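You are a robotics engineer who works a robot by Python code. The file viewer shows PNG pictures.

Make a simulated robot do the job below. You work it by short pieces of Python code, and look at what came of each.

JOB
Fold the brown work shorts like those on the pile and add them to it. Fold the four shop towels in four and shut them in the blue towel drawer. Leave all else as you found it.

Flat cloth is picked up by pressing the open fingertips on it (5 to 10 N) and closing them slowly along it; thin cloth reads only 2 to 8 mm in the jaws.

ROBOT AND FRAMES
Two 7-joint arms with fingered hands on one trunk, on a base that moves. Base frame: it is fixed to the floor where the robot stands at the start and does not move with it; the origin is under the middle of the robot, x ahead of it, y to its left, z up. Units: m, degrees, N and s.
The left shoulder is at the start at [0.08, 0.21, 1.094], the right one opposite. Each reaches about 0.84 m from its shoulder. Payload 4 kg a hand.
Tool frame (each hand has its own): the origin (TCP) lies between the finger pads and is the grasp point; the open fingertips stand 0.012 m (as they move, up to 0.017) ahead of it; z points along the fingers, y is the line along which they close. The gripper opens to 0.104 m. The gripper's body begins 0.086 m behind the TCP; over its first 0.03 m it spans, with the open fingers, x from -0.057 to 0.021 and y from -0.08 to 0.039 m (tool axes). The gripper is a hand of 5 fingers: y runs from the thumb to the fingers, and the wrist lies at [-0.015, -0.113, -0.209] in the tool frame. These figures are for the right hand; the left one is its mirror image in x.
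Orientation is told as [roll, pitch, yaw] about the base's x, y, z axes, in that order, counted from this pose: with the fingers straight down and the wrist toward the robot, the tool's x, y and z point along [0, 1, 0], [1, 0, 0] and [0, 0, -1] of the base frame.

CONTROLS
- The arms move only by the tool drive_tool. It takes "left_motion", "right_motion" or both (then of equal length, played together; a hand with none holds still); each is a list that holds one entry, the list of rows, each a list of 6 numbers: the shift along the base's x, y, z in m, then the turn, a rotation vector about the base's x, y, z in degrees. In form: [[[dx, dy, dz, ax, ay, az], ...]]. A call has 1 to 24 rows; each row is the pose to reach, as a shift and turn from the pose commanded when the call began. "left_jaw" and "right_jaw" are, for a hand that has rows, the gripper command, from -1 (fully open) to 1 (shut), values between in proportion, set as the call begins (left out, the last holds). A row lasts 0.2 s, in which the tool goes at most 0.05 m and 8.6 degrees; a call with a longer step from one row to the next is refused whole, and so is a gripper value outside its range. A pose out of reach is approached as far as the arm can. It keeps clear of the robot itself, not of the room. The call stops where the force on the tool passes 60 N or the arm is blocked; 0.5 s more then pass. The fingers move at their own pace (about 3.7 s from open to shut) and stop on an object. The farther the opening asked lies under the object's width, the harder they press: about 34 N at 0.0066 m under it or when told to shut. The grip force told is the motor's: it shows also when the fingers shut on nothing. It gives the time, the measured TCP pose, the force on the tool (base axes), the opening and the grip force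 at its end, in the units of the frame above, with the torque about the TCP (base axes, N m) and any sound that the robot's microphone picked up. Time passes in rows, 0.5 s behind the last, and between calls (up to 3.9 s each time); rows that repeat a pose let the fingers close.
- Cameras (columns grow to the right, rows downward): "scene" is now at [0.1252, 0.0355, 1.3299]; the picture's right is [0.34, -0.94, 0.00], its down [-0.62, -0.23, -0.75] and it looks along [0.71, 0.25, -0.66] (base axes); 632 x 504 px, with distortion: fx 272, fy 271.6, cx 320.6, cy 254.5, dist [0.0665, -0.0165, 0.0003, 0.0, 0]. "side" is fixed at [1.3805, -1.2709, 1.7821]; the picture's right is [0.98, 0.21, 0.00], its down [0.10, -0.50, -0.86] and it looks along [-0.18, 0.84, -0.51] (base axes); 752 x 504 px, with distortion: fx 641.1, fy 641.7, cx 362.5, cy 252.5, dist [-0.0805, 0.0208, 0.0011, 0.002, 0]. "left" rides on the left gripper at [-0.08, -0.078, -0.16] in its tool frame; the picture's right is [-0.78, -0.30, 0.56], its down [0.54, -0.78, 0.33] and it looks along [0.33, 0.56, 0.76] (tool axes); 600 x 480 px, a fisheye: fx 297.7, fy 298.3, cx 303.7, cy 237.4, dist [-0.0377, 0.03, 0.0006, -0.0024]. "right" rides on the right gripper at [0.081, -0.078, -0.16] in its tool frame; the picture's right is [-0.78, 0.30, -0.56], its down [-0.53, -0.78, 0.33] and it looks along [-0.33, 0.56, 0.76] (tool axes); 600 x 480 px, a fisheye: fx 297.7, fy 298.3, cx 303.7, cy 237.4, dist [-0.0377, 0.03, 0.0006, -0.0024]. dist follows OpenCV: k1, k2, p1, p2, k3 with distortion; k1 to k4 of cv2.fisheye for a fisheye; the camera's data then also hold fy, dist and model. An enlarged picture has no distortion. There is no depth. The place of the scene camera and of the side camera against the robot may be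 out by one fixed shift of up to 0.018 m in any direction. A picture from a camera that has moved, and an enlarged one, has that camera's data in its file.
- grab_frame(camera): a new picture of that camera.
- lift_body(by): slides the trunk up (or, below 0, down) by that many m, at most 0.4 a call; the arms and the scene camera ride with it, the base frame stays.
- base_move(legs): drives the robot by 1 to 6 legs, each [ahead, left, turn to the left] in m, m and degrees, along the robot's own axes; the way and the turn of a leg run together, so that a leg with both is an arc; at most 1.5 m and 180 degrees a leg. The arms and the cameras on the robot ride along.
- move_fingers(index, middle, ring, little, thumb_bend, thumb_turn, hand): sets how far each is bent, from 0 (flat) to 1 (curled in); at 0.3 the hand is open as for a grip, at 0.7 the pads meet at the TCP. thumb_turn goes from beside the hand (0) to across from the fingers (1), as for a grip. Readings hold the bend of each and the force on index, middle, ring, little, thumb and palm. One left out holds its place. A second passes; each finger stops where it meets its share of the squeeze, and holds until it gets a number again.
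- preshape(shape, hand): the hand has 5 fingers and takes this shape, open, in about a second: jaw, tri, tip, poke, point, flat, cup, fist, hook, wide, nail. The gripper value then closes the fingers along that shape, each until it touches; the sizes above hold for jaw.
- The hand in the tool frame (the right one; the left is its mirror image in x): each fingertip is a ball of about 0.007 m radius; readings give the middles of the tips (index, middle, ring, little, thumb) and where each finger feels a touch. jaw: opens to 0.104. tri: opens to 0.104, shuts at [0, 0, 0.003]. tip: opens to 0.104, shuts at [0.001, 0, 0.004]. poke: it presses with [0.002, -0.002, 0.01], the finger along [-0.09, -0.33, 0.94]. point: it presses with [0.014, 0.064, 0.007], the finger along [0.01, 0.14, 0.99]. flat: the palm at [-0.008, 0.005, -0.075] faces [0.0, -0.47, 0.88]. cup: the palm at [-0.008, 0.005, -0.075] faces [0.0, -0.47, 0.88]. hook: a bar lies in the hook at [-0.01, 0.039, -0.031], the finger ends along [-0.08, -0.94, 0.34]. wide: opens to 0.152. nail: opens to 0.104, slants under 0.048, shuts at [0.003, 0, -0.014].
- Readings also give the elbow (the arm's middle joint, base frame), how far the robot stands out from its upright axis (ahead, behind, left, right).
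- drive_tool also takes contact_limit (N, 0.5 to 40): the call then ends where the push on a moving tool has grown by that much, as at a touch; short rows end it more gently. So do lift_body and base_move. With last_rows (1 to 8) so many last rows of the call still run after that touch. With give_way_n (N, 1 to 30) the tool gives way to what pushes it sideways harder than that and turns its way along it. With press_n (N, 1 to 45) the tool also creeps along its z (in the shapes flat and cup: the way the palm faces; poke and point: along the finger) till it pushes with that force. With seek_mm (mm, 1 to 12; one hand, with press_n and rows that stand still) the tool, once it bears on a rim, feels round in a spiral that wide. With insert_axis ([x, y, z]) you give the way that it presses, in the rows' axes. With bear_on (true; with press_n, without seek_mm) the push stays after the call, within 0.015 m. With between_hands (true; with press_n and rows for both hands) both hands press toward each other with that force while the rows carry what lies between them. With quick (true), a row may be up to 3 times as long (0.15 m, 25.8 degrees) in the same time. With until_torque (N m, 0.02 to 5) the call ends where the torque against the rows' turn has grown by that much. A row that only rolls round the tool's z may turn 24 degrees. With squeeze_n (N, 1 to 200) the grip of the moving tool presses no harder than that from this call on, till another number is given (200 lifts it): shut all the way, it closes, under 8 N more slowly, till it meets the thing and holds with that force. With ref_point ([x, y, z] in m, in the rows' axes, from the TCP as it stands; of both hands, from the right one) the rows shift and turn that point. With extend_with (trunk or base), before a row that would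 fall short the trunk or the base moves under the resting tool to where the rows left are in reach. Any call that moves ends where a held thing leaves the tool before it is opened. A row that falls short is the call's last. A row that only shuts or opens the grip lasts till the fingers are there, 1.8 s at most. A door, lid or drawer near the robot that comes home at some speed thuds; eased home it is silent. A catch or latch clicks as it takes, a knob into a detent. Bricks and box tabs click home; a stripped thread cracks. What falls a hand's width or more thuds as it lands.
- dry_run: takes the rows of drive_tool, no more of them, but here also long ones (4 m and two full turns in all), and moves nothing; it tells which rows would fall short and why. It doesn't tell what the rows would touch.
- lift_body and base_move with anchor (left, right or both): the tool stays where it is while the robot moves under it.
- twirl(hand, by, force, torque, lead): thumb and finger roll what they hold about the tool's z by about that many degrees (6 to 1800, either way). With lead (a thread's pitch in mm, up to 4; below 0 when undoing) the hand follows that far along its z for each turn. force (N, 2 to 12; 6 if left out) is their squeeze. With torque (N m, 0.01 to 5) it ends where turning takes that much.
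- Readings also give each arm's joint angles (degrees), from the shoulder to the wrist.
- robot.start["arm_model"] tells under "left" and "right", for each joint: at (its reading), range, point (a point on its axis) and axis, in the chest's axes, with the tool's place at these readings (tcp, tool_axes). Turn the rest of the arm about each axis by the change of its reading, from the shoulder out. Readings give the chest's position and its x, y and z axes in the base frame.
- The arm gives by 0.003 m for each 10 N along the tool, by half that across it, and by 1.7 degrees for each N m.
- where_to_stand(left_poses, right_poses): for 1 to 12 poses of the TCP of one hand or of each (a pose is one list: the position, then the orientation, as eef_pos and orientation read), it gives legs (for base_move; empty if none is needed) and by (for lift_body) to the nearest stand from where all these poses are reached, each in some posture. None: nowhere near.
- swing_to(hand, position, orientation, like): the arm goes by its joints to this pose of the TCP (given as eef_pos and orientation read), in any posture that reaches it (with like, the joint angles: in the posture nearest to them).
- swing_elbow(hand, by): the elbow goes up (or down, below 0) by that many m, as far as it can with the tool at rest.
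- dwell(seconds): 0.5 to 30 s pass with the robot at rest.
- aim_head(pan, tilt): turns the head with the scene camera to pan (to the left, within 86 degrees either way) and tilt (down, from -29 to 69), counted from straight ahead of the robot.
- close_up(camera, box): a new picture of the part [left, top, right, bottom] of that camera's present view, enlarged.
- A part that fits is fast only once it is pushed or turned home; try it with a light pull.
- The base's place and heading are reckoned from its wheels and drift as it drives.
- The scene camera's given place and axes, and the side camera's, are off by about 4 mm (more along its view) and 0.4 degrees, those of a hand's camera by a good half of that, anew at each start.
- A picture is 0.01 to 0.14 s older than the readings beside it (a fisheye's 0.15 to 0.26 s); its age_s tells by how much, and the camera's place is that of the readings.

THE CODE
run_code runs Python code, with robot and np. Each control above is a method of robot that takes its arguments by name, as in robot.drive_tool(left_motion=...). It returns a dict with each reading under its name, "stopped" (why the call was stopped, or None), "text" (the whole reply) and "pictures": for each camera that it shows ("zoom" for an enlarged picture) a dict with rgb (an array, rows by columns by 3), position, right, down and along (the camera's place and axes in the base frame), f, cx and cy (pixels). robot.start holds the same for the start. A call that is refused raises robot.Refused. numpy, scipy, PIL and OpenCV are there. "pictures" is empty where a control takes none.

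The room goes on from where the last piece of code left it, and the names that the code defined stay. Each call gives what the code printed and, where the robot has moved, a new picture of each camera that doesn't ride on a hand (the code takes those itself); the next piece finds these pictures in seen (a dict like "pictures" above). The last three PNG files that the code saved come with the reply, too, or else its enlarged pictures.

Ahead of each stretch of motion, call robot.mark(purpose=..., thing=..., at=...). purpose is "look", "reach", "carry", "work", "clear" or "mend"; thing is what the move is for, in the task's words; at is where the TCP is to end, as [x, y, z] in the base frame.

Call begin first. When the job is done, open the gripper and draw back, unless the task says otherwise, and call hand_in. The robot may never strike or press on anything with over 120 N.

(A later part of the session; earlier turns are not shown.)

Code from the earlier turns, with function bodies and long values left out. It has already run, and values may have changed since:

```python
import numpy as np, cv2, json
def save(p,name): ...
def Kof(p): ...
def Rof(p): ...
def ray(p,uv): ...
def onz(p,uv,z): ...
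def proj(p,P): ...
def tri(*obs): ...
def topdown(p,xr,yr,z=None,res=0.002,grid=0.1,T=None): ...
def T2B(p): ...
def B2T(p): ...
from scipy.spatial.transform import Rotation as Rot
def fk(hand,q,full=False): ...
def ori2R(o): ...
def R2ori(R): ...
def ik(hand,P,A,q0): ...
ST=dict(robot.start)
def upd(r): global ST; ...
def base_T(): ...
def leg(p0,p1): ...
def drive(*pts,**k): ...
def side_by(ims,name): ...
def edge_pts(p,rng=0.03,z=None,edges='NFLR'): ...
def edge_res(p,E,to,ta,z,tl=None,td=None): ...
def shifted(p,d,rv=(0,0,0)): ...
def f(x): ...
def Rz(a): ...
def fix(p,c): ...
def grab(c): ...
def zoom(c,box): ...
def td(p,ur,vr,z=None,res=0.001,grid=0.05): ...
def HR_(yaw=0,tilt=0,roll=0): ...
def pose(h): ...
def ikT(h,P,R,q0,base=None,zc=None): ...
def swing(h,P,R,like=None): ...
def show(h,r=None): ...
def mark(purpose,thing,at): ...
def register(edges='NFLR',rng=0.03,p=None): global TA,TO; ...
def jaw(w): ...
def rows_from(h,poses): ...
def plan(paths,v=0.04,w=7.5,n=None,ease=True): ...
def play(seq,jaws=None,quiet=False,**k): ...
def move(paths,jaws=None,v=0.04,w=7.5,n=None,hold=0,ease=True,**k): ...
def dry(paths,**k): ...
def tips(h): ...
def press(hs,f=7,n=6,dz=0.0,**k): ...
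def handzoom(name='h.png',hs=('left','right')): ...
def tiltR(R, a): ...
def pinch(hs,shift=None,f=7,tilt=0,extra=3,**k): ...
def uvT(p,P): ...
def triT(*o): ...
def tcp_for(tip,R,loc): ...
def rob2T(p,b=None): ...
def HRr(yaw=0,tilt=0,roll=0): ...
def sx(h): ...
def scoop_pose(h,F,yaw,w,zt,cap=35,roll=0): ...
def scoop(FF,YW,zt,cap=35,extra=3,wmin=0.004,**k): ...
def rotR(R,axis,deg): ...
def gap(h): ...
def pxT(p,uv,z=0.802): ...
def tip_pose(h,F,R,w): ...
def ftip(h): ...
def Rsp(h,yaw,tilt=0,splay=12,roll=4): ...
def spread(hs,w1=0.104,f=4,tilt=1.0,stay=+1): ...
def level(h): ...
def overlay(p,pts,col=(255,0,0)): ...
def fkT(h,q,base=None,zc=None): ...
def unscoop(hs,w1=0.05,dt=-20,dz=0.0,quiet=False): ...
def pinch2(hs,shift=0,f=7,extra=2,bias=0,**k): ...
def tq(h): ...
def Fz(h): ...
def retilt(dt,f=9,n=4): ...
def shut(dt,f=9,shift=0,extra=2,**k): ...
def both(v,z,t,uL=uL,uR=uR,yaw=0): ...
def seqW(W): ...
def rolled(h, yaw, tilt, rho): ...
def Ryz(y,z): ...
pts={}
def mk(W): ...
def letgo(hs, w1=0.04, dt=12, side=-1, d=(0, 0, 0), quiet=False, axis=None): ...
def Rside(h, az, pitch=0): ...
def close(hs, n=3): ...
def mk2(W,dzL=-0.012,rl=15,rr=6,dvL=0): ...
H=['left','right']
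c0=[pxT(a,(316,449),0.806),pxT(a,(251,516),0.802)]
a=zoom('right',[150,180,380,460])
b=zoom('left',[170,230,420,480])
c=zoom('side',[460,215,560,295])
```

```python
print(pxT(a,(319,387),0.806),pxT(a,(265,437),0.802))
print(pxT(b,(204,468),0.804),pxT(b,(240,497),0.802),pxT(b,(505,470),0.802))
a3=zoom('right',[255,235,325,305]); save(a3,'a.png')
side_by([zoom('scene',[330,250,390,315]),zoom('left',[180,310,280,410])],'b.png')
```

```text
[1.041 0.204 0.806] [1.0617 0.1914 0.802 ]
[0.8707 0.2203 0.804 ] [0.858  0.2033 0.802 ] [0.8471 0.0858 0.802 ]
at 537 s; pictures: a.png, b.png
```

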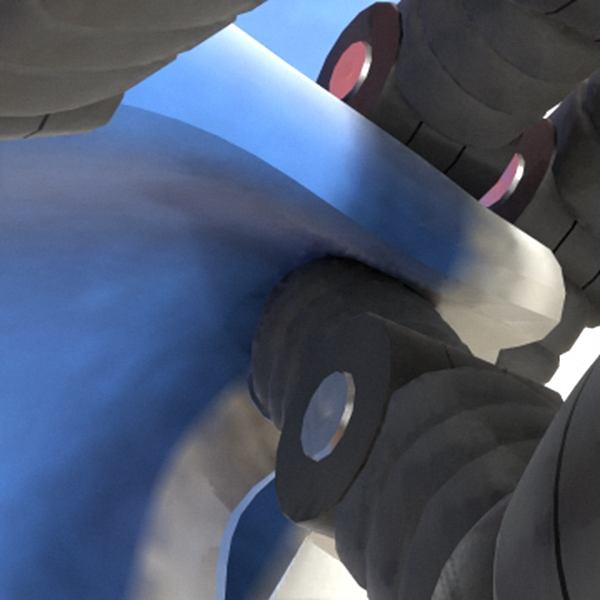

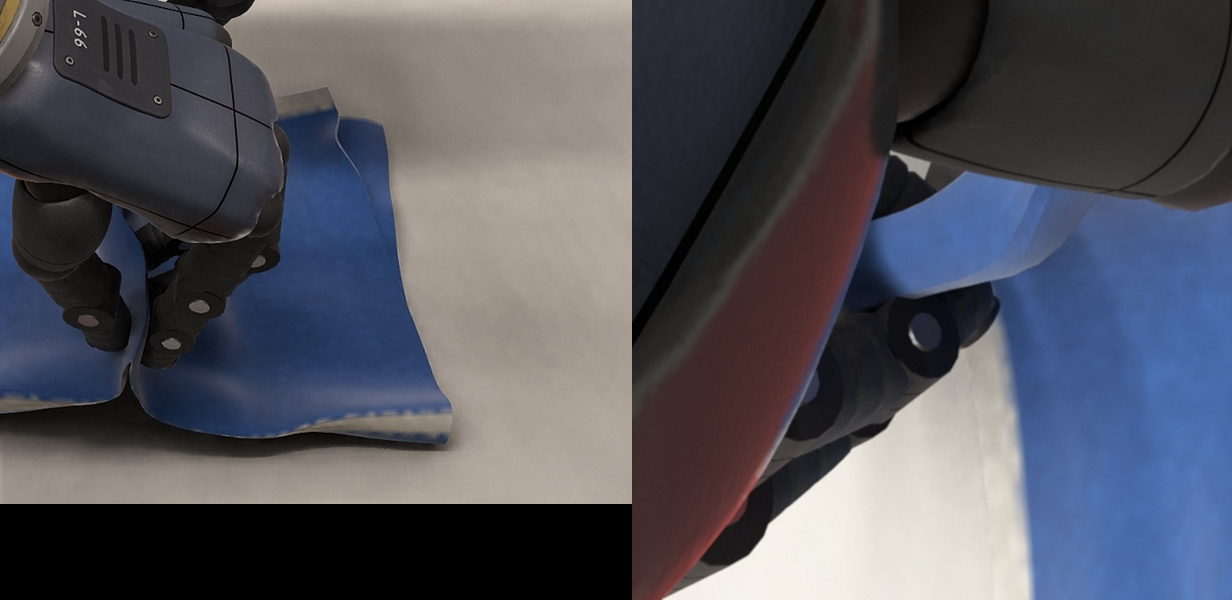

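```python
pp={'left':[((0.966,0.079,0.92),HR_(-90,-4)),((0.95,0.074,0.972),HR_(-90,-14))],'right':[((0.974,0.184,0.905),HR_(90,4)),((0.961,0.179,0.952),HR_(90,14))]}
r=dry(pp)
if 'every row is in reach' in r['text']:
    mark('carry','blue shop towel',(0.955,0.127,0.96))
    move(pp,v=0.025)
print(gap('left'),gap('right'))
a=zoom('right',[80,180,380,480]); b=zoom('left',[170,180,470,480]); c=zoom('scene',[270,200,400,310])
save(a,'a.png');save(b,'b.png');save(c,'c.png')
```

```text
every row is in reach
left fingertips at the last pose, as now bent (base frame): [[1.443, 0.271, 0.967], [1.438, 0.289, 0.967], [1.431, 0.304, 0.97], [1.43, 0.32, 0.983], [1.428, 0.274, 0.971]]
right fingertips at the last pose, as now bent (base frame): [[1.405, 0.367, 0.953], [1.403, 0.386, 0.951], [1.403, 0.404, 0.954], [1.399, 0.42, 0.966], [1.417, 0.373, 0.957]]
left t 538.5 P [0.9498 0.0743 0.9722] F [ 0.4  1.3 -0.5] w 0.0 gf 34.2 ff [0.0, 0.0, 0.0, 0.0, 0.1, 0.1] q [-17, 51, -8, 77, 31, -114, -51] stop None
right t 538.5 P [0.9616 0.1792 0.9523] F [-0.4 -2.5 -0.5] w 0.0099 gf 33.7 ff [0.0, 0.0, 0.1, 0.0, 0.0, 0.0] q [15, 61, -42, 51, 85, -84, -70] stop None
(0.0143, 0.0149) (0.012, 0.0073)
at 539 s; pictures: scene, side, a.png, b.png, c.png
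```

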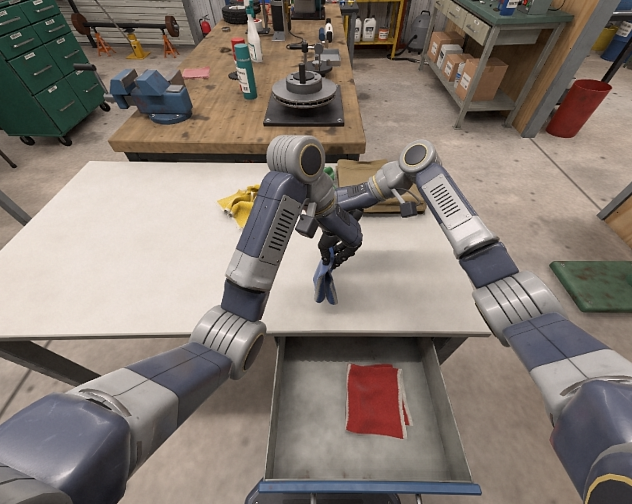

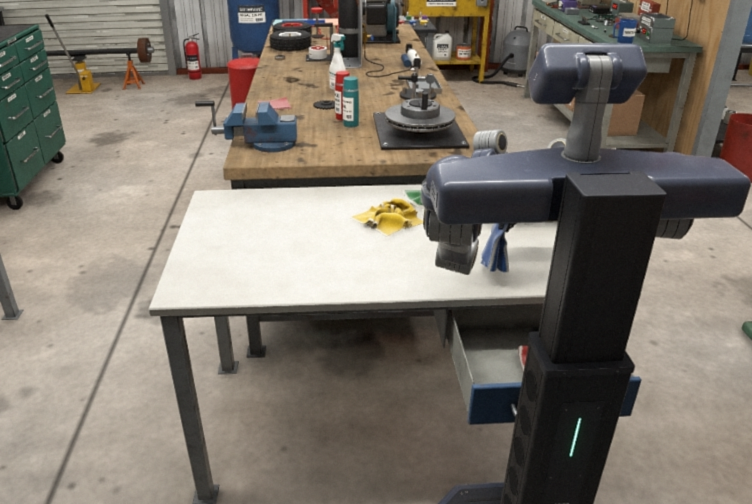

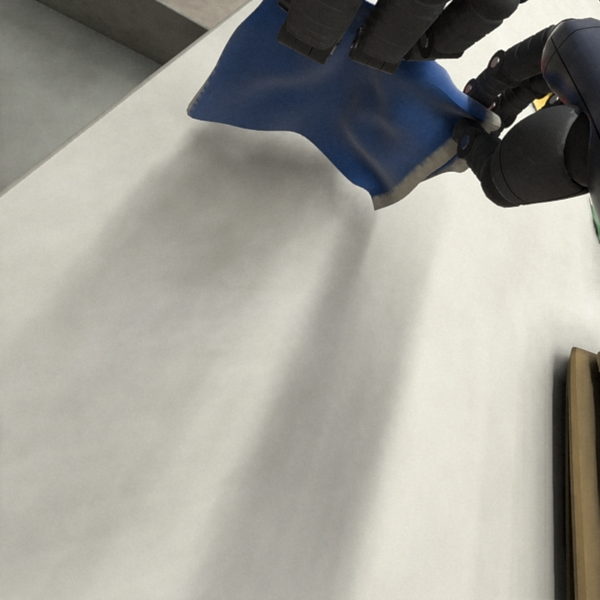

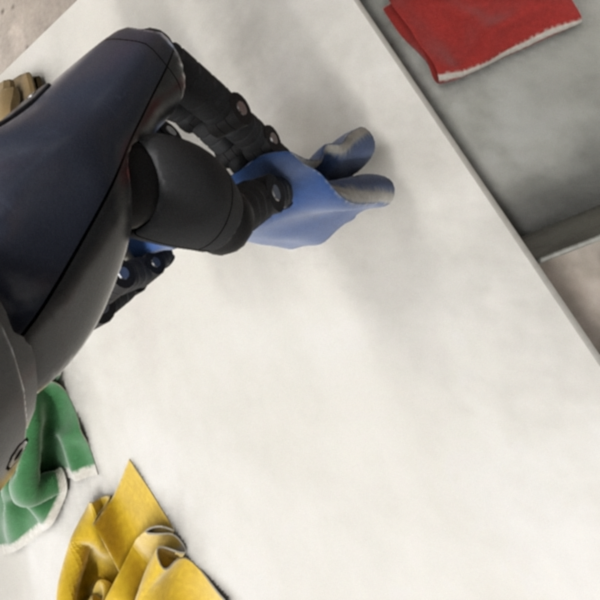

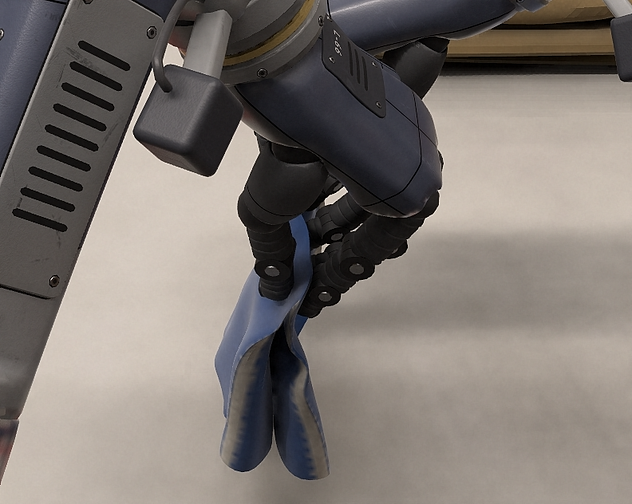

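```python
for nm,o in dict(trail=[(c,(243,466)),(b,(385,190))],lead=[(c,(312,474)),(b,(366,138)),(a,(190,112))]).items():
    x,e=triT(*o);print(nm,np.round(x,4),e)
s=zoom('side',[470,215,530,285]); save(s,'s.png')
qL=ST['left_joint angles'];qR=ST['right_joint angles']
for bv in (-0.57,-0.6):
  for zc in (1.214,1.16):
    print(bv,zc)
    for u,z,t in [(0.836,0.76,14),(0.968,0.648,22)]:
        print('  L',ikT('left',(u,-0.19,z),HR_(-90,-t),qL,base=(0.93,bv,90),zc=zc)[:3],'R',ikT('right',(u,-0.085,z),HR_(90,t),qR,base=(0.93,bv,90),zc=zc)[:3])
```

```text
trail [0.9202 0.0542 0.8457] [0.0031 0.0031]
lead [0.959  0.0452 0.8489] [0.0022 0.0035 0.0038]
-0.57 1.214
  L (array([ -7.,  10.,  -3.,  91.,  23., -96., -76.]), np.float64(0.0), np.float64(0.0)) R (array([  3.,  39., -48.,  50.,  79., -58., -77.]), np.float64(0.0), np.float64(0.0))
  L (array([-24.,  21., -17.,  57.,  19., -69., -55.]), np.float64(0.0), np.float64(0.0)) R (array([   7.,   40.,  -34.,   13.,   94.,  -69., -124.]), np.float64(0.0), np.float64(0.0))
-0.57 1.16
  L (array([  -6.,   13.,   -4.,   98.,   25., -105.,  -72.]), np.float64(0.0), np.float64(0.0)) R (array([  6.,  40., -50.,  60.,  75., -63., -67.]), np.float64(0.0), np.float64(0.0))
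  L (array([-23.,  21., -17.,  68.,  18., -79., -53.]), np.float64(0.0), np.float64(0.0)) R (array([  18.,   34.,  -41.,   38.,   87.,  -71., -107.]), np.float64(0.0), np.float64(0.0))
-0.6 1.214
  L (array([ -5.,  15.,  -5.,  85.,  24., -95., -77.]), np.float64(0.0), np.float64(0.0)) R (array([ -1.,  44., -45.,  40.,  83., -59., -82.]), np.float64(0.0), np.float64(0.0))
  L (array([-24.,  27., -16.,  50.,  20., -67., -58.]), np.float64(0.0), np.float64(0.0)) R (array([   3.,   46.,  -37.,    4.,  100.,  -69., -127.]), np.float64(0.01), np.float64(1.4))
-0.6 1.16
  L (array([  -5.,   18.,   -5.,   91.,   25., -104.,  -73.]), np.float64(0.0), np.float64(0.0)) R (array([  3.,  45., -47.,  51.,  79., -63., -72.]), np.float64(0.0), np.float64(0.0))
  L (array([-23.,  26., -16.,  62.,  19., -78., -55.]), np.float64(0.0), np.float64(0.0)) R (array([  11.,   41.,  -38.,   24.,   91.,  -71., -112.]), np.float64(0.0), np.float64(0.0))
at 539 s; pictures: s.png
```

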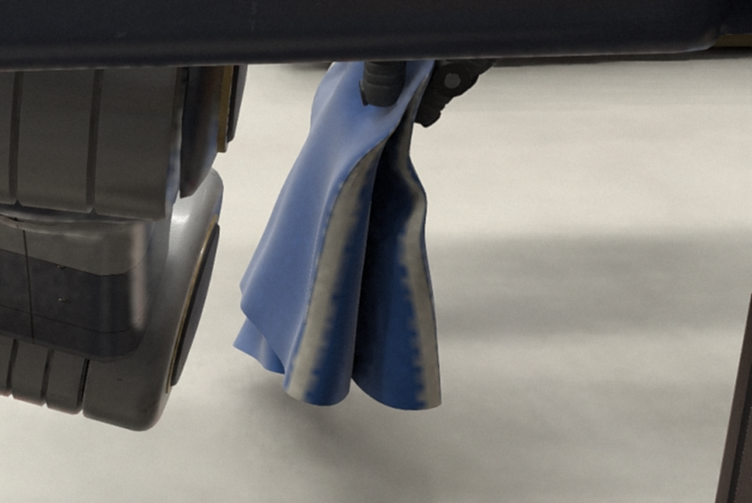

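```python
mark('carry','blue shop towel',(0.88,-0.03,0.96))
drive((0.86,-0.555,90))
register()
show('left');show('right')
vN_,vF_=-0.192,-0.087
def mk3(W,dirn=1):
    # u, z of the left hand, its tilt; offsets and tilt of the right
    return {'left':[((u,vN_+dv,z),HR_(-90,tl)) for u,z,tl,du,dz,tr,dv in W],'right':[((u+du,vF_+dv,z+dz),HR_(90,tr)) for u,z,tl,du,dz,tr,dv in W]}
Wa=[(0.84,0.955,-2,0.011,-0.02,10,0.04),(0.79,0.89,-4,0.011,-0.02,10,0.005),(0.765,0.805,-10,0.011,-0.02,12,0)]
Wb=[(0.82,0.792,-14,0.010,-0.018,14,0),(0.865,0.768,-16,0.006,-0.016,16,0),(0.905,0.718,-18,0.0,-0.012,18,0),(0.938,0.672,-20,-0.006,-0.006,20,0),(0.960,0.647,-20,-0.010,0.0,20,0)]
r=dry(mk3(Wa+Wb))
```

```text
base [[-0.154, 0.069, 0.119]] [ 0.8555 -0.5586 89.8814] None
reg [-0.0033 -0.0019] -0.2681925725638165 {'N': 39, 'F': 30, 'L': 33, 'R': 19} 0.000856301464300227
reg [-0.0004  0.    ] -0.023452287904748244 {'N': 39, 'F': 28, 'L': 34, 'R': 13} 0.0006412011457340074
left t 541.5 P [ 0.883  -0.0763  0.9716] F [ 0.7  1.9 -0.9] w 0.0 gf 33.3 ff [0.0, 0.0, 0.0, 0.0, 0.1, 0.0] q [-17, 51, -8, 77, 31, -114, -51] stop None
right t 541.5 P [0.8937 0.0283 0.9518] F [-0.  -2.4  0. ] w 0.0099 gf 34.0 ff [0.1, 0.1, 0.1, 0.1, 0.1, 0.0] q [15, 61, -42, 52, 85, -84, -70] stop None
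every row is in reach
left fingertips at the last pose, as now bent (base frame): [[1.528, 0.013, 0.642], [1.522, 0.03, 0.642], [1.517, 0.046, 0.646], [1.517, 0.062, 0.658], [1.513, 0.016, 0.648]]
right fingertips at the last pose, as now bent (base frame): [[1.469, 0.103, 0.649], [1.468, 0.122, 0.647], [1.469, 0.14, 0.65], [1.467, 0.156, 0.662], [1.483, 0.109, 0.653]]
at 543 s; pictures: scene, side
```

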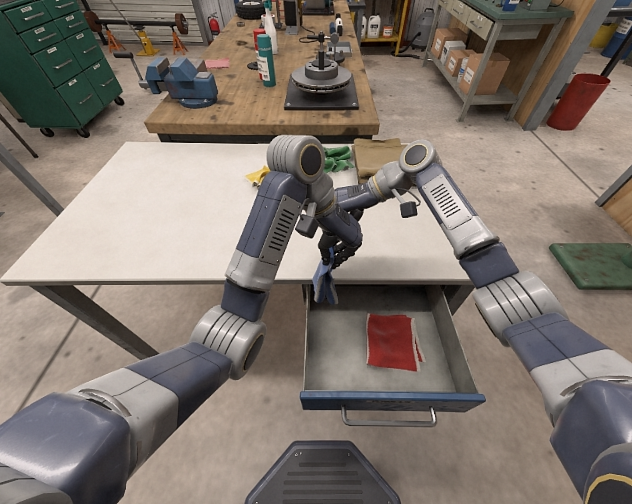

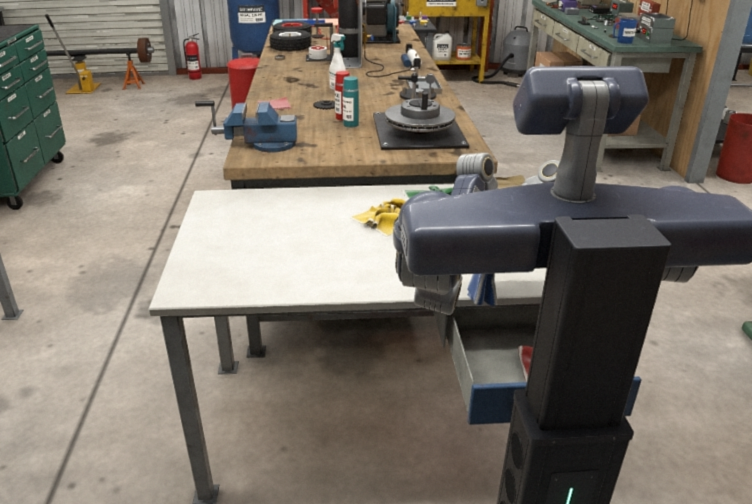

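```python
mark('carry','blue shop towel',(0.955,-0.14,0.647))
r=move(mk3(Wa),v=0.032)
if not r['stopped']:
    r=move(mk3(Wb),v=0.022)
print(gap('left'),gap('right'),np.round(tips('left'),3),np.round(tips('right'),3))
side_by([grab('left'),grab('right')],'l.png'); save(zoom('scene',[290,280,440,400]),'d.png')
```

```text
left t 545.6 P [ 0.7646 -0.1926  0.805 ] F [ 0.3  2.3 -0.2] w 0.0 gf 33.9 ff [0.1, 0.0, 0.1, 0.1, 0.1, 0.1] q [6, 8, -14, 101, 30, -103, -74] stop None
right t 545.6 P [ 0.7757 -0.0873  0.7857] F [-1.6 -1.4  0.6] w 0.0099 gf 34.1 ff [0.0, 0.0, 0.0, 0.0, 0.1, 0.1] q [9, 36, -52, 63, 71, -62, -66] stop None
left t 549.2 P [ 0.9606 -0.1919  0.6474] F [-0.2  0.9  0. ] w 0.0 gf 33.8 ff [0.0, 0.0, 0.0, 0.0, 0.0, 0.1] q [-27, 26, -29, 53, 24, -64, -44] stop None
right t 549.2 P [ 0.9508 -0.087   0.6474] F [ 0.4 -1.8  1.9] w 0.0099 gf 34.0 ff [0.0, 0.0, 0.0, 0.1, 0.0, 0.0] q [21, 34, -42, 28, 88, -72, -118] stop None
(0.0148, 0.0139) (0.012, 0.0073) [[ 0.964 -0.199  0.642]
 [ 0.962 -0.181  0.642]
 [ 0.961 -0.164  0.647]
 [ 0.966 -0.15   0.658]
 [ 0.95  -0.192  0.649]] [[ 0.933 -0.096  0.649]
 [ 0.937 -0.077  0.646]
 [ 0.943 -0.06   0.65 ]
 [ 0.945 -0.044  0.661]
 [ 0.947 -0.094  0.653]]
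at 549 s; pictures: scene, side, l.png, d.png
```

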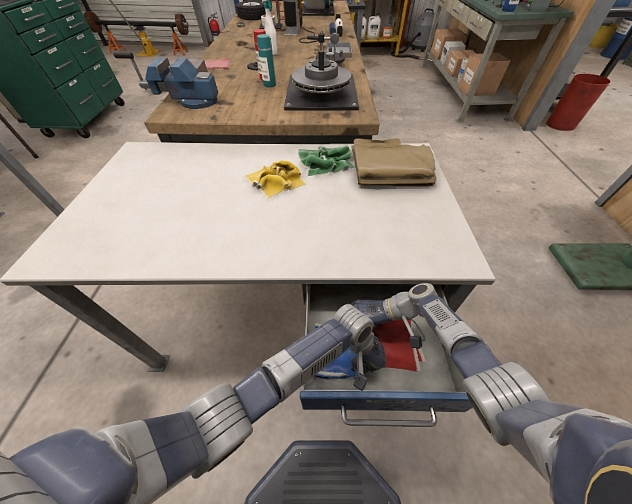

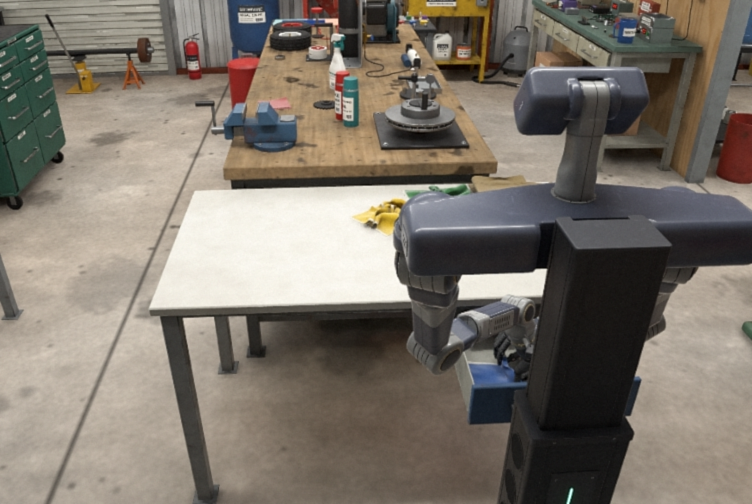

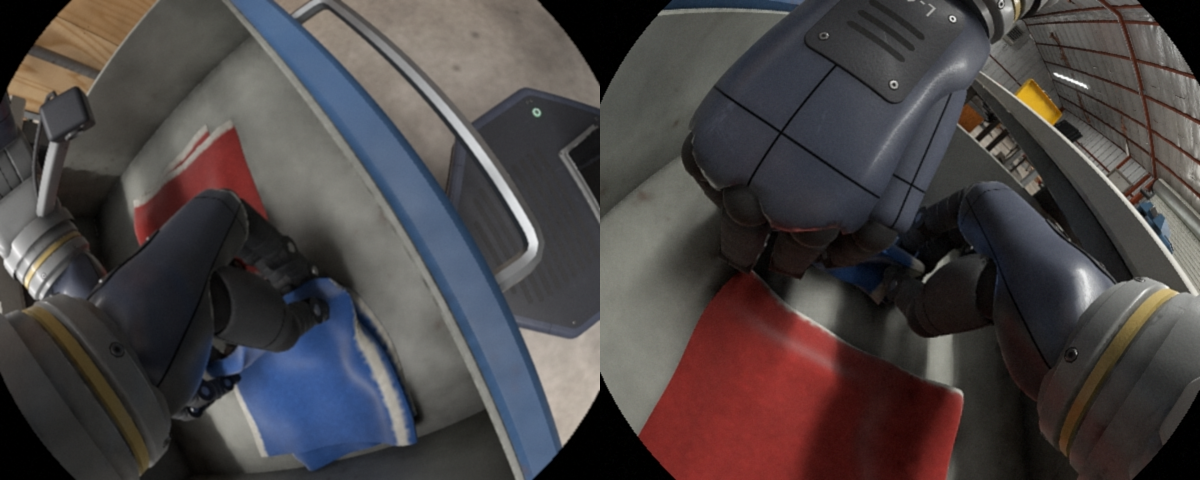

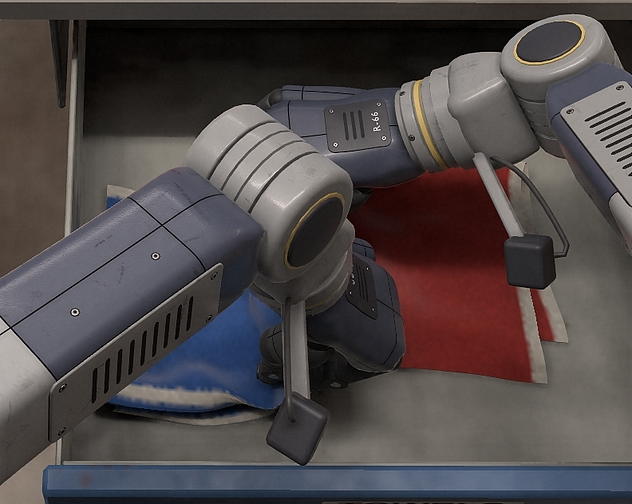

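```python
def letgo2(w1,dt,side,d,axis):
    seq={};n=int(np.ceil(max(w1.values())/0.0056))
    for h in w1:
        P,R=pose(h);L=[]
        for i in range(n):
            w=min(w1[h],0.0056*(i+1));a=min(1,(i+1)/n)
            Ri=Rot.from_rotvec(np.array(axis,float)*np.radians(dt[h]*a)).as_matrix()@R
            s=side[h]
            F=P+R@[0,s*0.0075,0.004]+np.array(d[h])*a
            L.append((F-Ri@[0,s*(0.0075+w/2),0.004],Ri))
        seq[h]=L
    return seq
move({h:[(pose(h)[0]+[0.009,0,0],None)] for h in H},v=0.01)
seq=letgo2({'left':0.04,'right':0.058},{'left':28,'right':32},{'left':-1,'right':1},{'left':(0,0,0.003),'right':(0,0,0.003)},(0,-1,0))
r=robot.dry_run(**{h+'_motion':[rows_from(h,seq[h])] for h in seq});print(r['text'])
if 'every row is in reach' in r['text']:
    mark('clear','blue shop towel',(0.98,-0.14,0.66))
    play(seq,{'left':0.04,'right':0.058})
print(np.round(tips('left'),3),np.round(tips('right'),3))
side_by([grab('left'),grab('right')],'l.png')
```

```text
left t 549.9 P [ 0.9694 -0.1916  0.647 ] F [-0.5  0.5  0.1] w 0.0 gf 34.4 ff [0.1, 0.0, 0.0, 0.0, 0.0, 0.1] q [-28, 28, -29, 51, 25, -63, -43] stop None
right t 549.9 P [ 0.9601 -0.0868  0.6468] F [ 0.9 -0.1  0.4] w 0.0099 gf 33.8 ff [0.0, 0.0, 0.0, 0.0, 0.0, 0.1] q [22, 34, -42, 27, 88, -73, -119] stop None
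every row is in reach
left fingertips at the last pose, as now bent (base frame): [[1.557, 0.023, 0.653], [1.551, 0.04, 0.653], [1.542, 0.055, 0.656], [1.537, 0.069, 0.668], [1.542, 0.025, 0.652]]
right fingertips at the last pose, as now bent (base frame): [[1.505, 0.114, 0.652], [1.504, 0.134, 0.653], [1.503, 0.151, 0.659], [1.494, 0.165, 0.67], [1.515, 0.119, 0.663]]
left t 552.5 P [ 0.9876 -0.1914  0.6566] F [-0.7  0.4  0.7] w 0.0398 gf 0.0 ff [0.0, 0.0, 0.0, 0.0, 0.1, 0.0] q [-19, 16, -22, 58, 51, -51, -75] stop None
right t 552.5 P [ 0.9863 -0.0863  0.6603] F [-0.6 -0.7  0.8] w 0.058 gf 0.1 ff [0.1, 0.1, 0.0, 0.1, 0.0, 0.0] q [29, 33, -63, 55, 56, -67, -78] stop None
[[ 1.015 -0.198  0.656]
 [ 1.015 -0.18   0.656]
 [ 1.014 -0.163  0.66 ]
 [ 1.015 -0.149  0.673]
 [ 0.96  -0.191  0.65 ]] [[ 0.952 -0.093  0.648]
 [ 0.952 -0.075  0.648]
 [ 0.952 -0.059  0.653]
 [ 0.946 -0.043  0.664]
 [ 1.023 -0.086  0.665]]
at 552 s; pictures: scene, side, l.png
```

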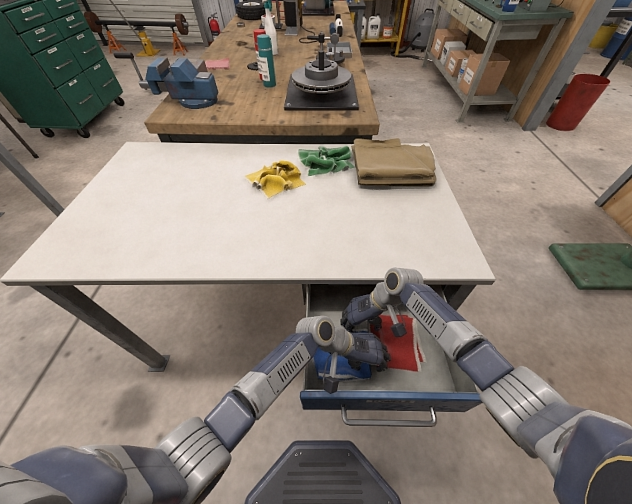

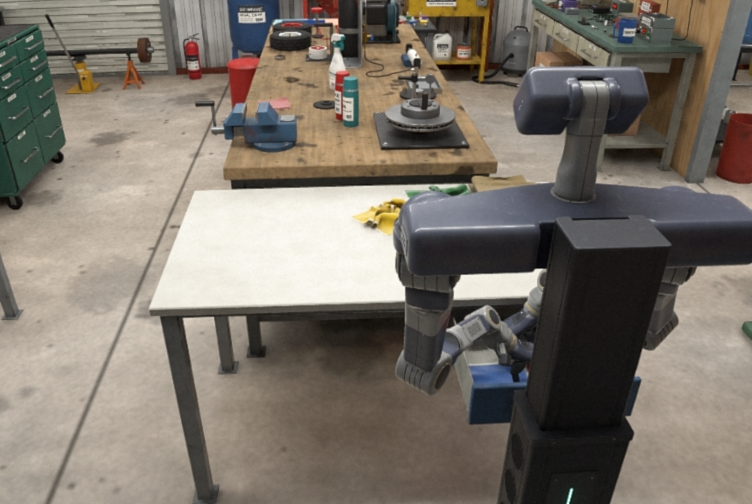

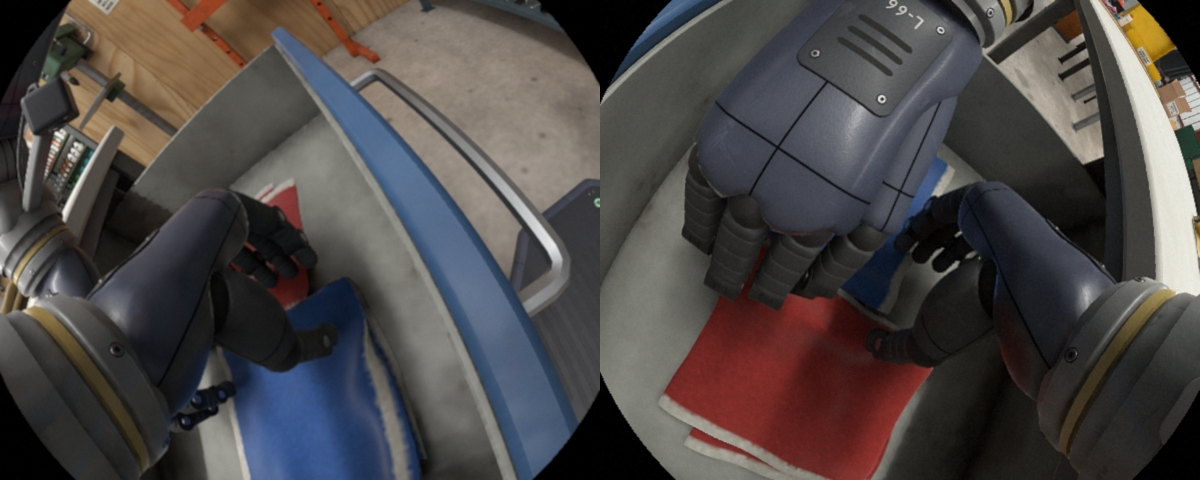

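```python
PL,RL=pose('left');PR,RR=pose('right')
pp={'left':[(PL+[0,0,0.05],RL),((0.94,-0.185,0.81),HR_(-80,5)),((0.80,-0.14,0.92),HR_(-45,5)),((0.72,-0.08,0.96),HR_(-15,5))],
    'right':[(PR+[0,-0.002,0.05],RR),((1.02,-0.09,0.82),HR_(80,-4)),((1.08,-0.07,0.92),HR_(45,3)),((1.10,-0.04,0.96),HR_(15,5))]}
r=dry(pp)
if 'every row is in reach' in r['text']:
    mark('clear','blue shop towel',(0.91,-0.06,0.96))
    move(pp,v=0.04,w=8)
z=zoom('scene',[290,275,490,425]); save(z,'z.png')
td(z,(0.8,1.24),(-0.28,0.04),z=0.635,res=0.0007).save('td.png')
save(zoom('scene',[235,130,365,210]),'b.png')
```

```text
every row is in reach
left fingertips at the last pose, as now bent (base frame): [[1.267, 0.084, 0.958], [1.25, 0.083, 0.958], [1.233, 0.082, 0.962], [1.219, 0.084, 0.974], [1.263, 0.029, 0.954]]
right fingertips at the last pose, as now bent (base frame): [[1.589, 0.233, 0.958], [1.604, 0.242, 0.959], [1.617, 0.25, 0.963], [1.63, 0.26, 0.975], [1.633, 0.174, 0.954]]
left t 555.8 P [ 0.72   -0.0797  0.9598] F [-0.5  0.5  0.2] w 0.0398 gf 0.0 ff [0.0, 0.1, 0.0, 0.0, 0.0, 0.1] q [1, 20, -5, 118, 9, -96, -6] stop None
right t 555.8 P [ 1.1002 -0.04    0.9605] F [-0.2  0.8 -0.3] w 0.058 gf 0.0 ff [0.1, 0.1, 0.0, 0.0, 0.1, 0.0] q [49, 35, -45, 108, 34, -87, -3] stop None
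at 556 s; pictures: scene, side, z.png, td.png, b.png
```

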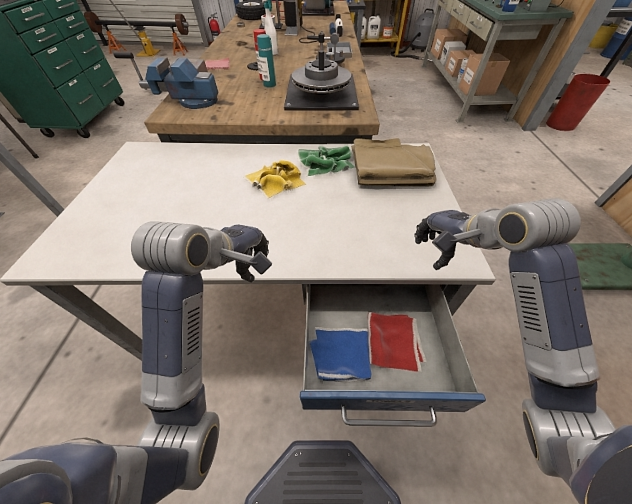

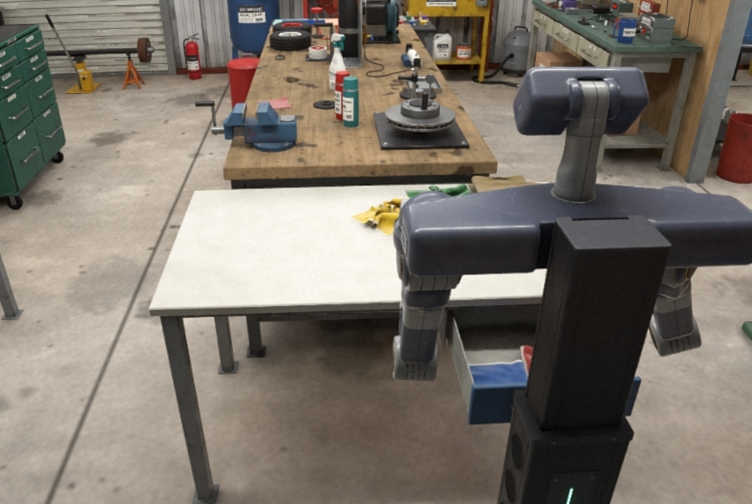

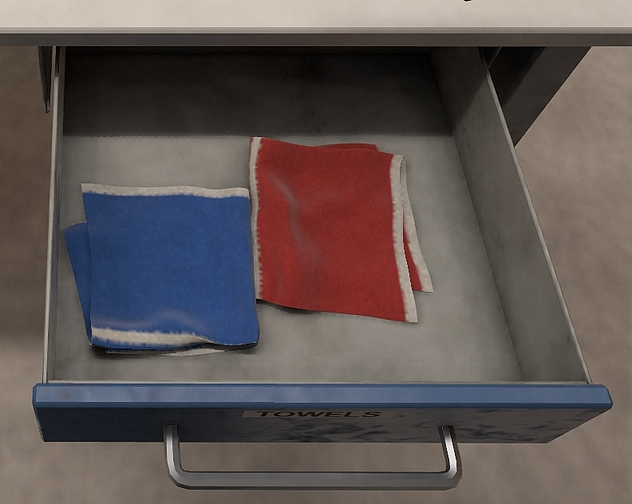

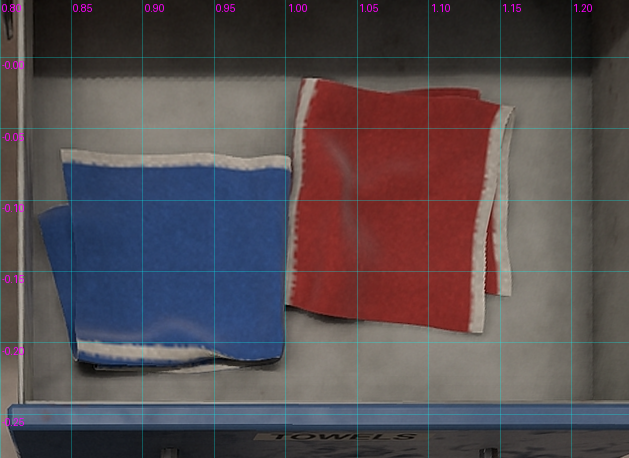

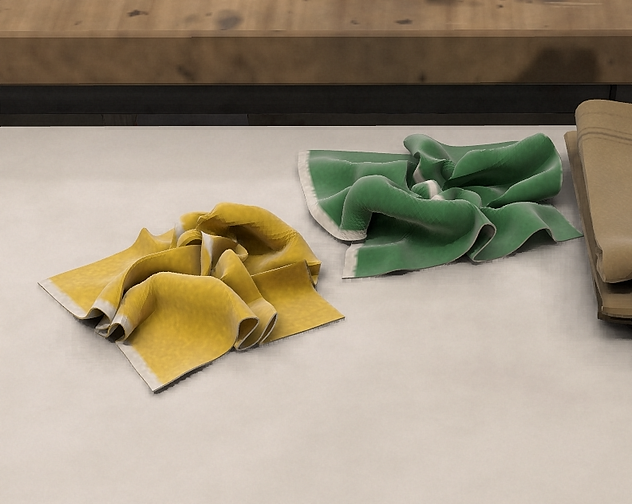

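```python
save(zoom('scene',[300,320,350,390]),'z.png'); save(grab('left'),'l.png'); save(grab('right'),'r.png')
```

```text
at 556 s; pictures: z.png, l.png, r.png
```

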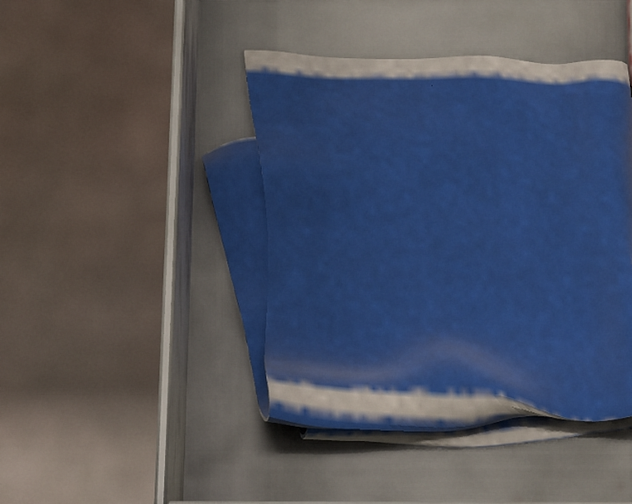

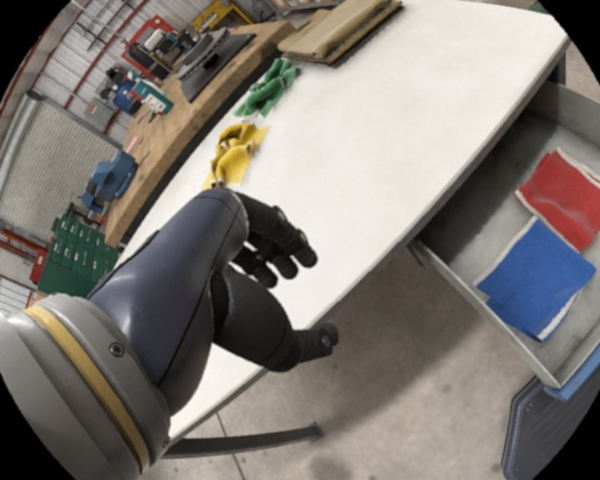

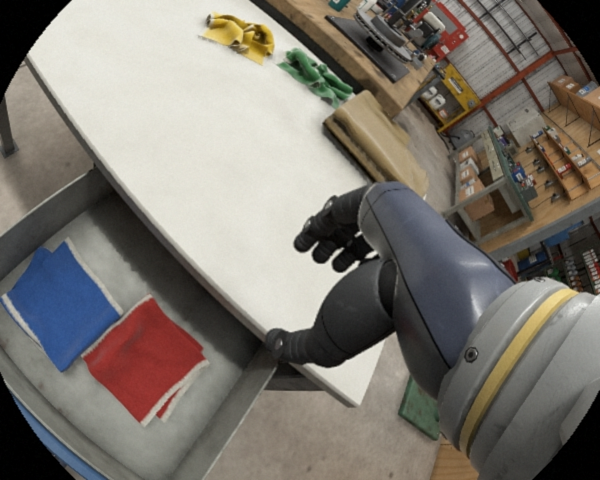

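```python
mark('reach','yellow shop towel',(0.66,0.25,0.96))
drive((0.68,-0.44,90),(0.63,-0.24,90))
register()
show('left');show('right')
d=zoom('scene',[290,215,400,305]); save(d,'d.png'); save(grab('left'),'l.png'); save(grab('right'),'r.png')
```

```text
base [[0.114, 0.182, -0.173], [0.2, 0.05, 0.0]] [ 0.6278 -0.2411 90.3731] None
reg [-0.0031  0.0004] 0.10228969744271621 {'N': 44, 'F': 47, 'L': 34, 'R': 10} 0.0005501644681806805
reg [ 0.0001 -0.0002] 0.011834992231320389 {'N': 45, 'F': 47, 'L': 35, 'R': 10} 0.0005330495217350933
left t 559.4 P [0.485  0.2312 0.9606] F [-0.7  0.8 -0.8] w 0.0398 gf 0.1 ff [0.0, 0.1, 0.0, 0.1, 0.0, 0.0] q [1, 20, -5, 118, 9, -96, -7] stop None
right t 559.4 P [0.865  0.2712 0.9606] F [-1.3 -0.9 -1.3] w 0.058 gf 0.0 ff [0.0, 0.1, 0.0, 0.0, 0.0, 0.0] q [49, 35, -45, 108, 34, -87, -3] stop None
at 559 s; pictures: scene, side, d.png, l.png, r.png
```

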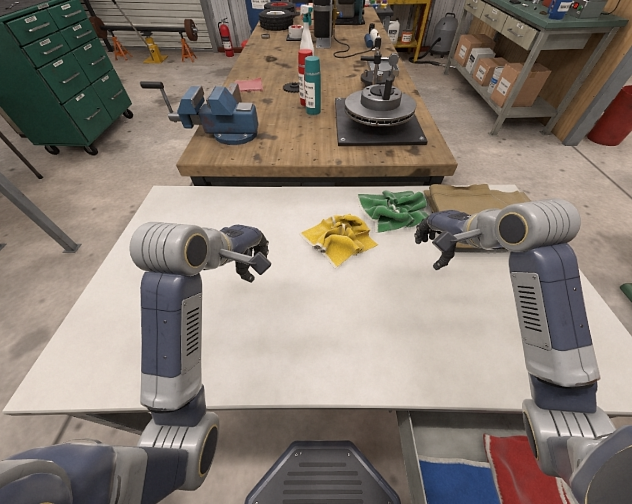

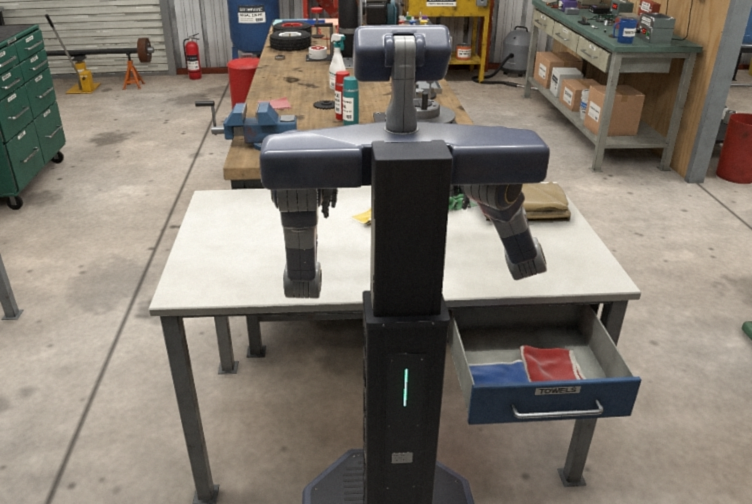

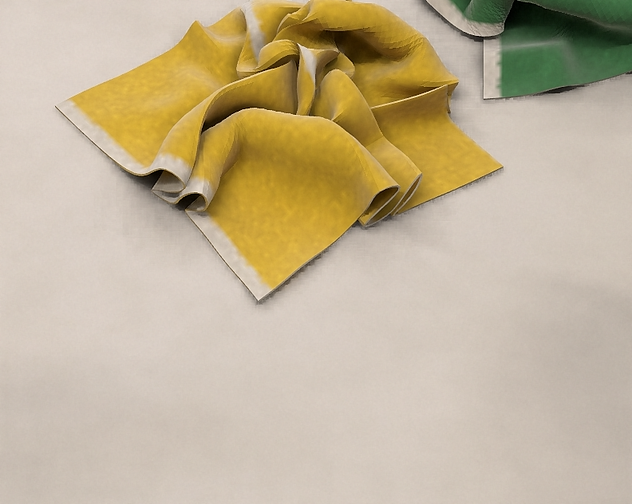

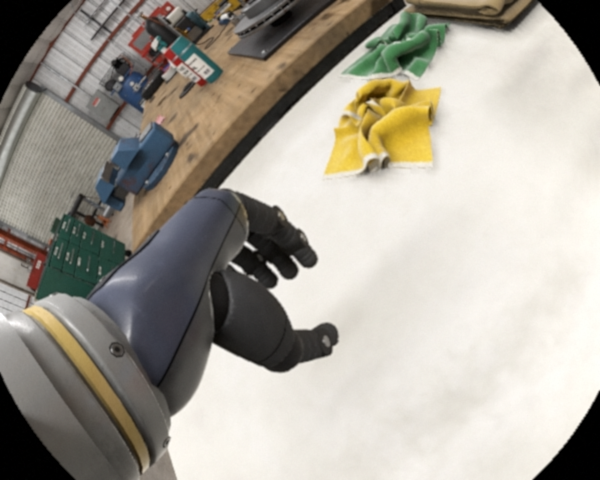

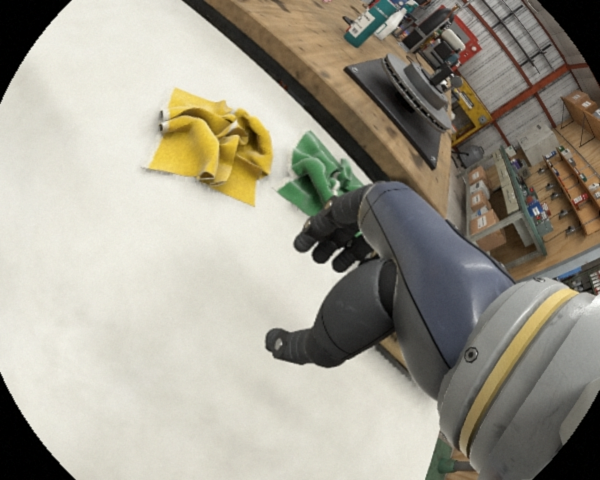

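```python
d=zoom('scene',[295,200,385,275]); a=zoom('right',[130,75,285,230]); b=zoom('left',[310,60,455,205])
save(d,'d.png');save(a,'a.png');save(b,'b.png')
```

```text
at 559 s; pictures: d.png, a.png, b.png
```

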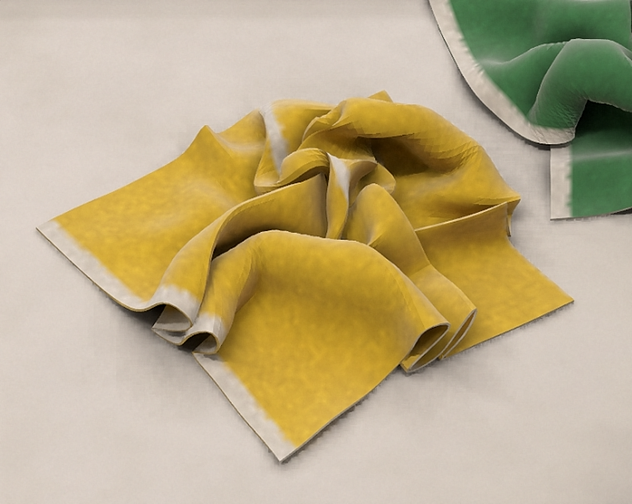

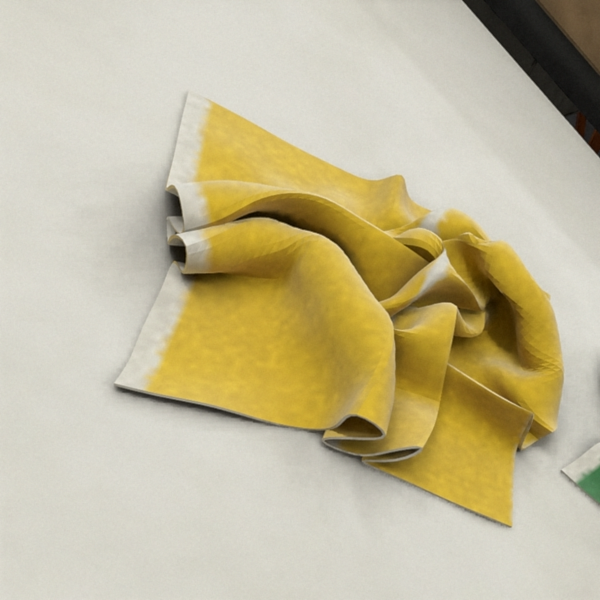

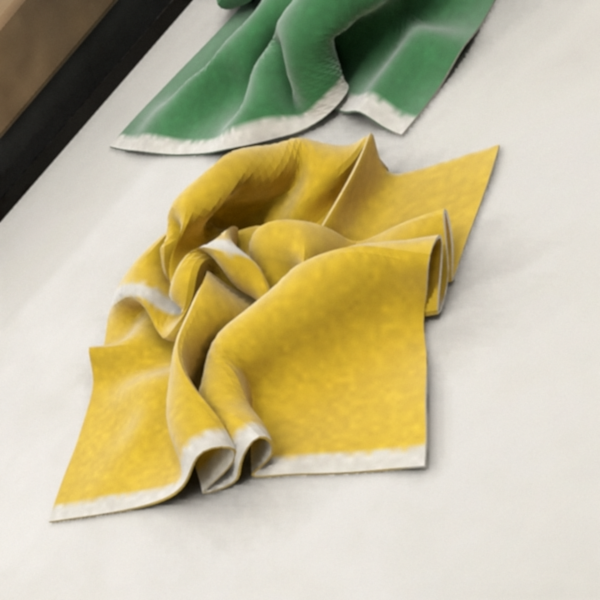

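```python
for nm,o in dict(H1=[(d,(281,461)),(a,(115,384)),(b,(426,467))],H2=[(d,(36,229)),(a,(188,92)),(b,(51,521))],P=[(d,(574,301)),(a,(512,527)),(b,(499,145))],
  p1=[(d,(447,324)),(a,(384,433)),(b,(440,236))],p2=[(d,(476,309)),(a,(423,448)),(b,(447,211))],p1foot=[(d,(405,370)),(a,(324,440)),(b,(432,316))],p2foot=[(d,(441,358)),(a,(362,459))],
  r1=[(d,(385,258)),(a,(390,330)),(b,(320,255))],r2=[(d,(378,186)),(a,(455,305)),(b,(262,226))]).items():
    x,e=triT(*o);pts[nm]=x;print(nm,np.round(x,4),e)
td(d,(0.52,0.84),(0.33,0.63),z=0.82,res=0.0005).save('td.png')
```

```text
H1 [0.6637 0.3424 0.8038] [0.0034 0.0007 0.0028]
H2 [0.5523 0.4824 0.8013] [0.0026 0.0019 0.0007]
P [0.8009 0.4358 0.8023] [0.0024 0.0009 0.0017]
p1 [0.7378 0.4008 0.8259] [0.0027 0.0009 0.0018]
p2 [0.7515 0.4123 0.8226] [0.0029 0.0007 0.0027]
p1foot [0.7205 0.3946 0.802 ] [0.0029 0.0012 0.0017]
p2foot [0.7371 0.3958 0.8105] [0.0015 0.0015]
r1 [0.7085 0.4306 0.8387] [0.0039 0.0019 0.0024]
r2 [0.7109 0.4736 0.8385] [0.0026 0.0011 0.0017]
at 559 s; pictures: td.png
```

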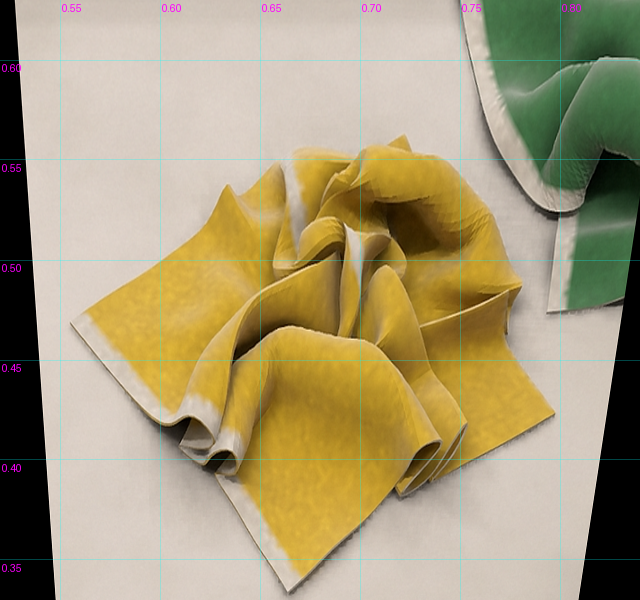

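```python
RY=rolled('left',-53,0,-4);GY=np.array([0.729,0.420,0.8175])
RRs=Rside('right',122,15)
pp={'left':[((0.66,0.37,0.93),rolled('left',-40,2,0)),(GY+[0,0,0.045],RY),(GY,RY)],
    'right':[((0.875,0.27,0.95),rolled('right',22,0,35)),((0.875,0.27,0.925),Rside('right',120,25)),((0.87,0.275,0.915),RRs)]}
r=dry(pp)
if 'every row is in reach' in r['text']:
    mark('reach','yellow shop towel',GY)
    move(pp,{'left':0.06,'right':0.04},v=0.035)
    close(['left'])
save(zoom('scene',[295,190,405,285]),'d.png'); side_by([grab('left'),grab('right')],'l.png')
print(B2T(np.array(ST['right_elbow'])))
```

```text
every row is in reach
left fingertips at the last pose, as now bent (base frame): [[1.14, 0.557, 0.813], [1.127, 0.567, 0.814], [1.113, 0.577, 0.819], [1.104, 0.587, 0.832], [1.103, 0.516, 0.814]]
right fingertips at the last pose, as now bent (base frame): [[1.316, 0.473, 0.919], [1.32, 0.469, 0.903], [1.326, 0.464, 0.889], [1.34, 0.456, 0.876], [1.271, 0.415, 0.914]]
left t 564.2 P [0.7297 0.4202 0.8165] F [-0.9  0.4  0.2] w 0.059 gf 0.0 ff [0.0, 0.0, 0.0, 0.0, 0.1, 0.1] q [-22, 64, -10, 16, 28, -46, -39] stop None
right t 564.2 P [0.8704 0.275  0.9147] F [-1.  -2.   0.4] w 0.0406 gf 0.1 ff [0.0, 0.0, 0.0, 0.0, 0.0, 0.0] q [45, -16, -24, 106, 42, -20, 31] stop None
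left t 567.4 P [0.7293 0.4204 0.8173] F [-0.   0.2  2. ] w 0.0 gf 34.0 ff [0.0, 0.0, 0.0, 0.0, 0.1, 0.0] q [-22, 64, -10, 17, 28, -46, -39] stop None
left (0.0137, 0.0141)
[ 0.7729 -0.2409  0.929 ]
at 567 s; pictures: scene, side, d.png, l.png
```

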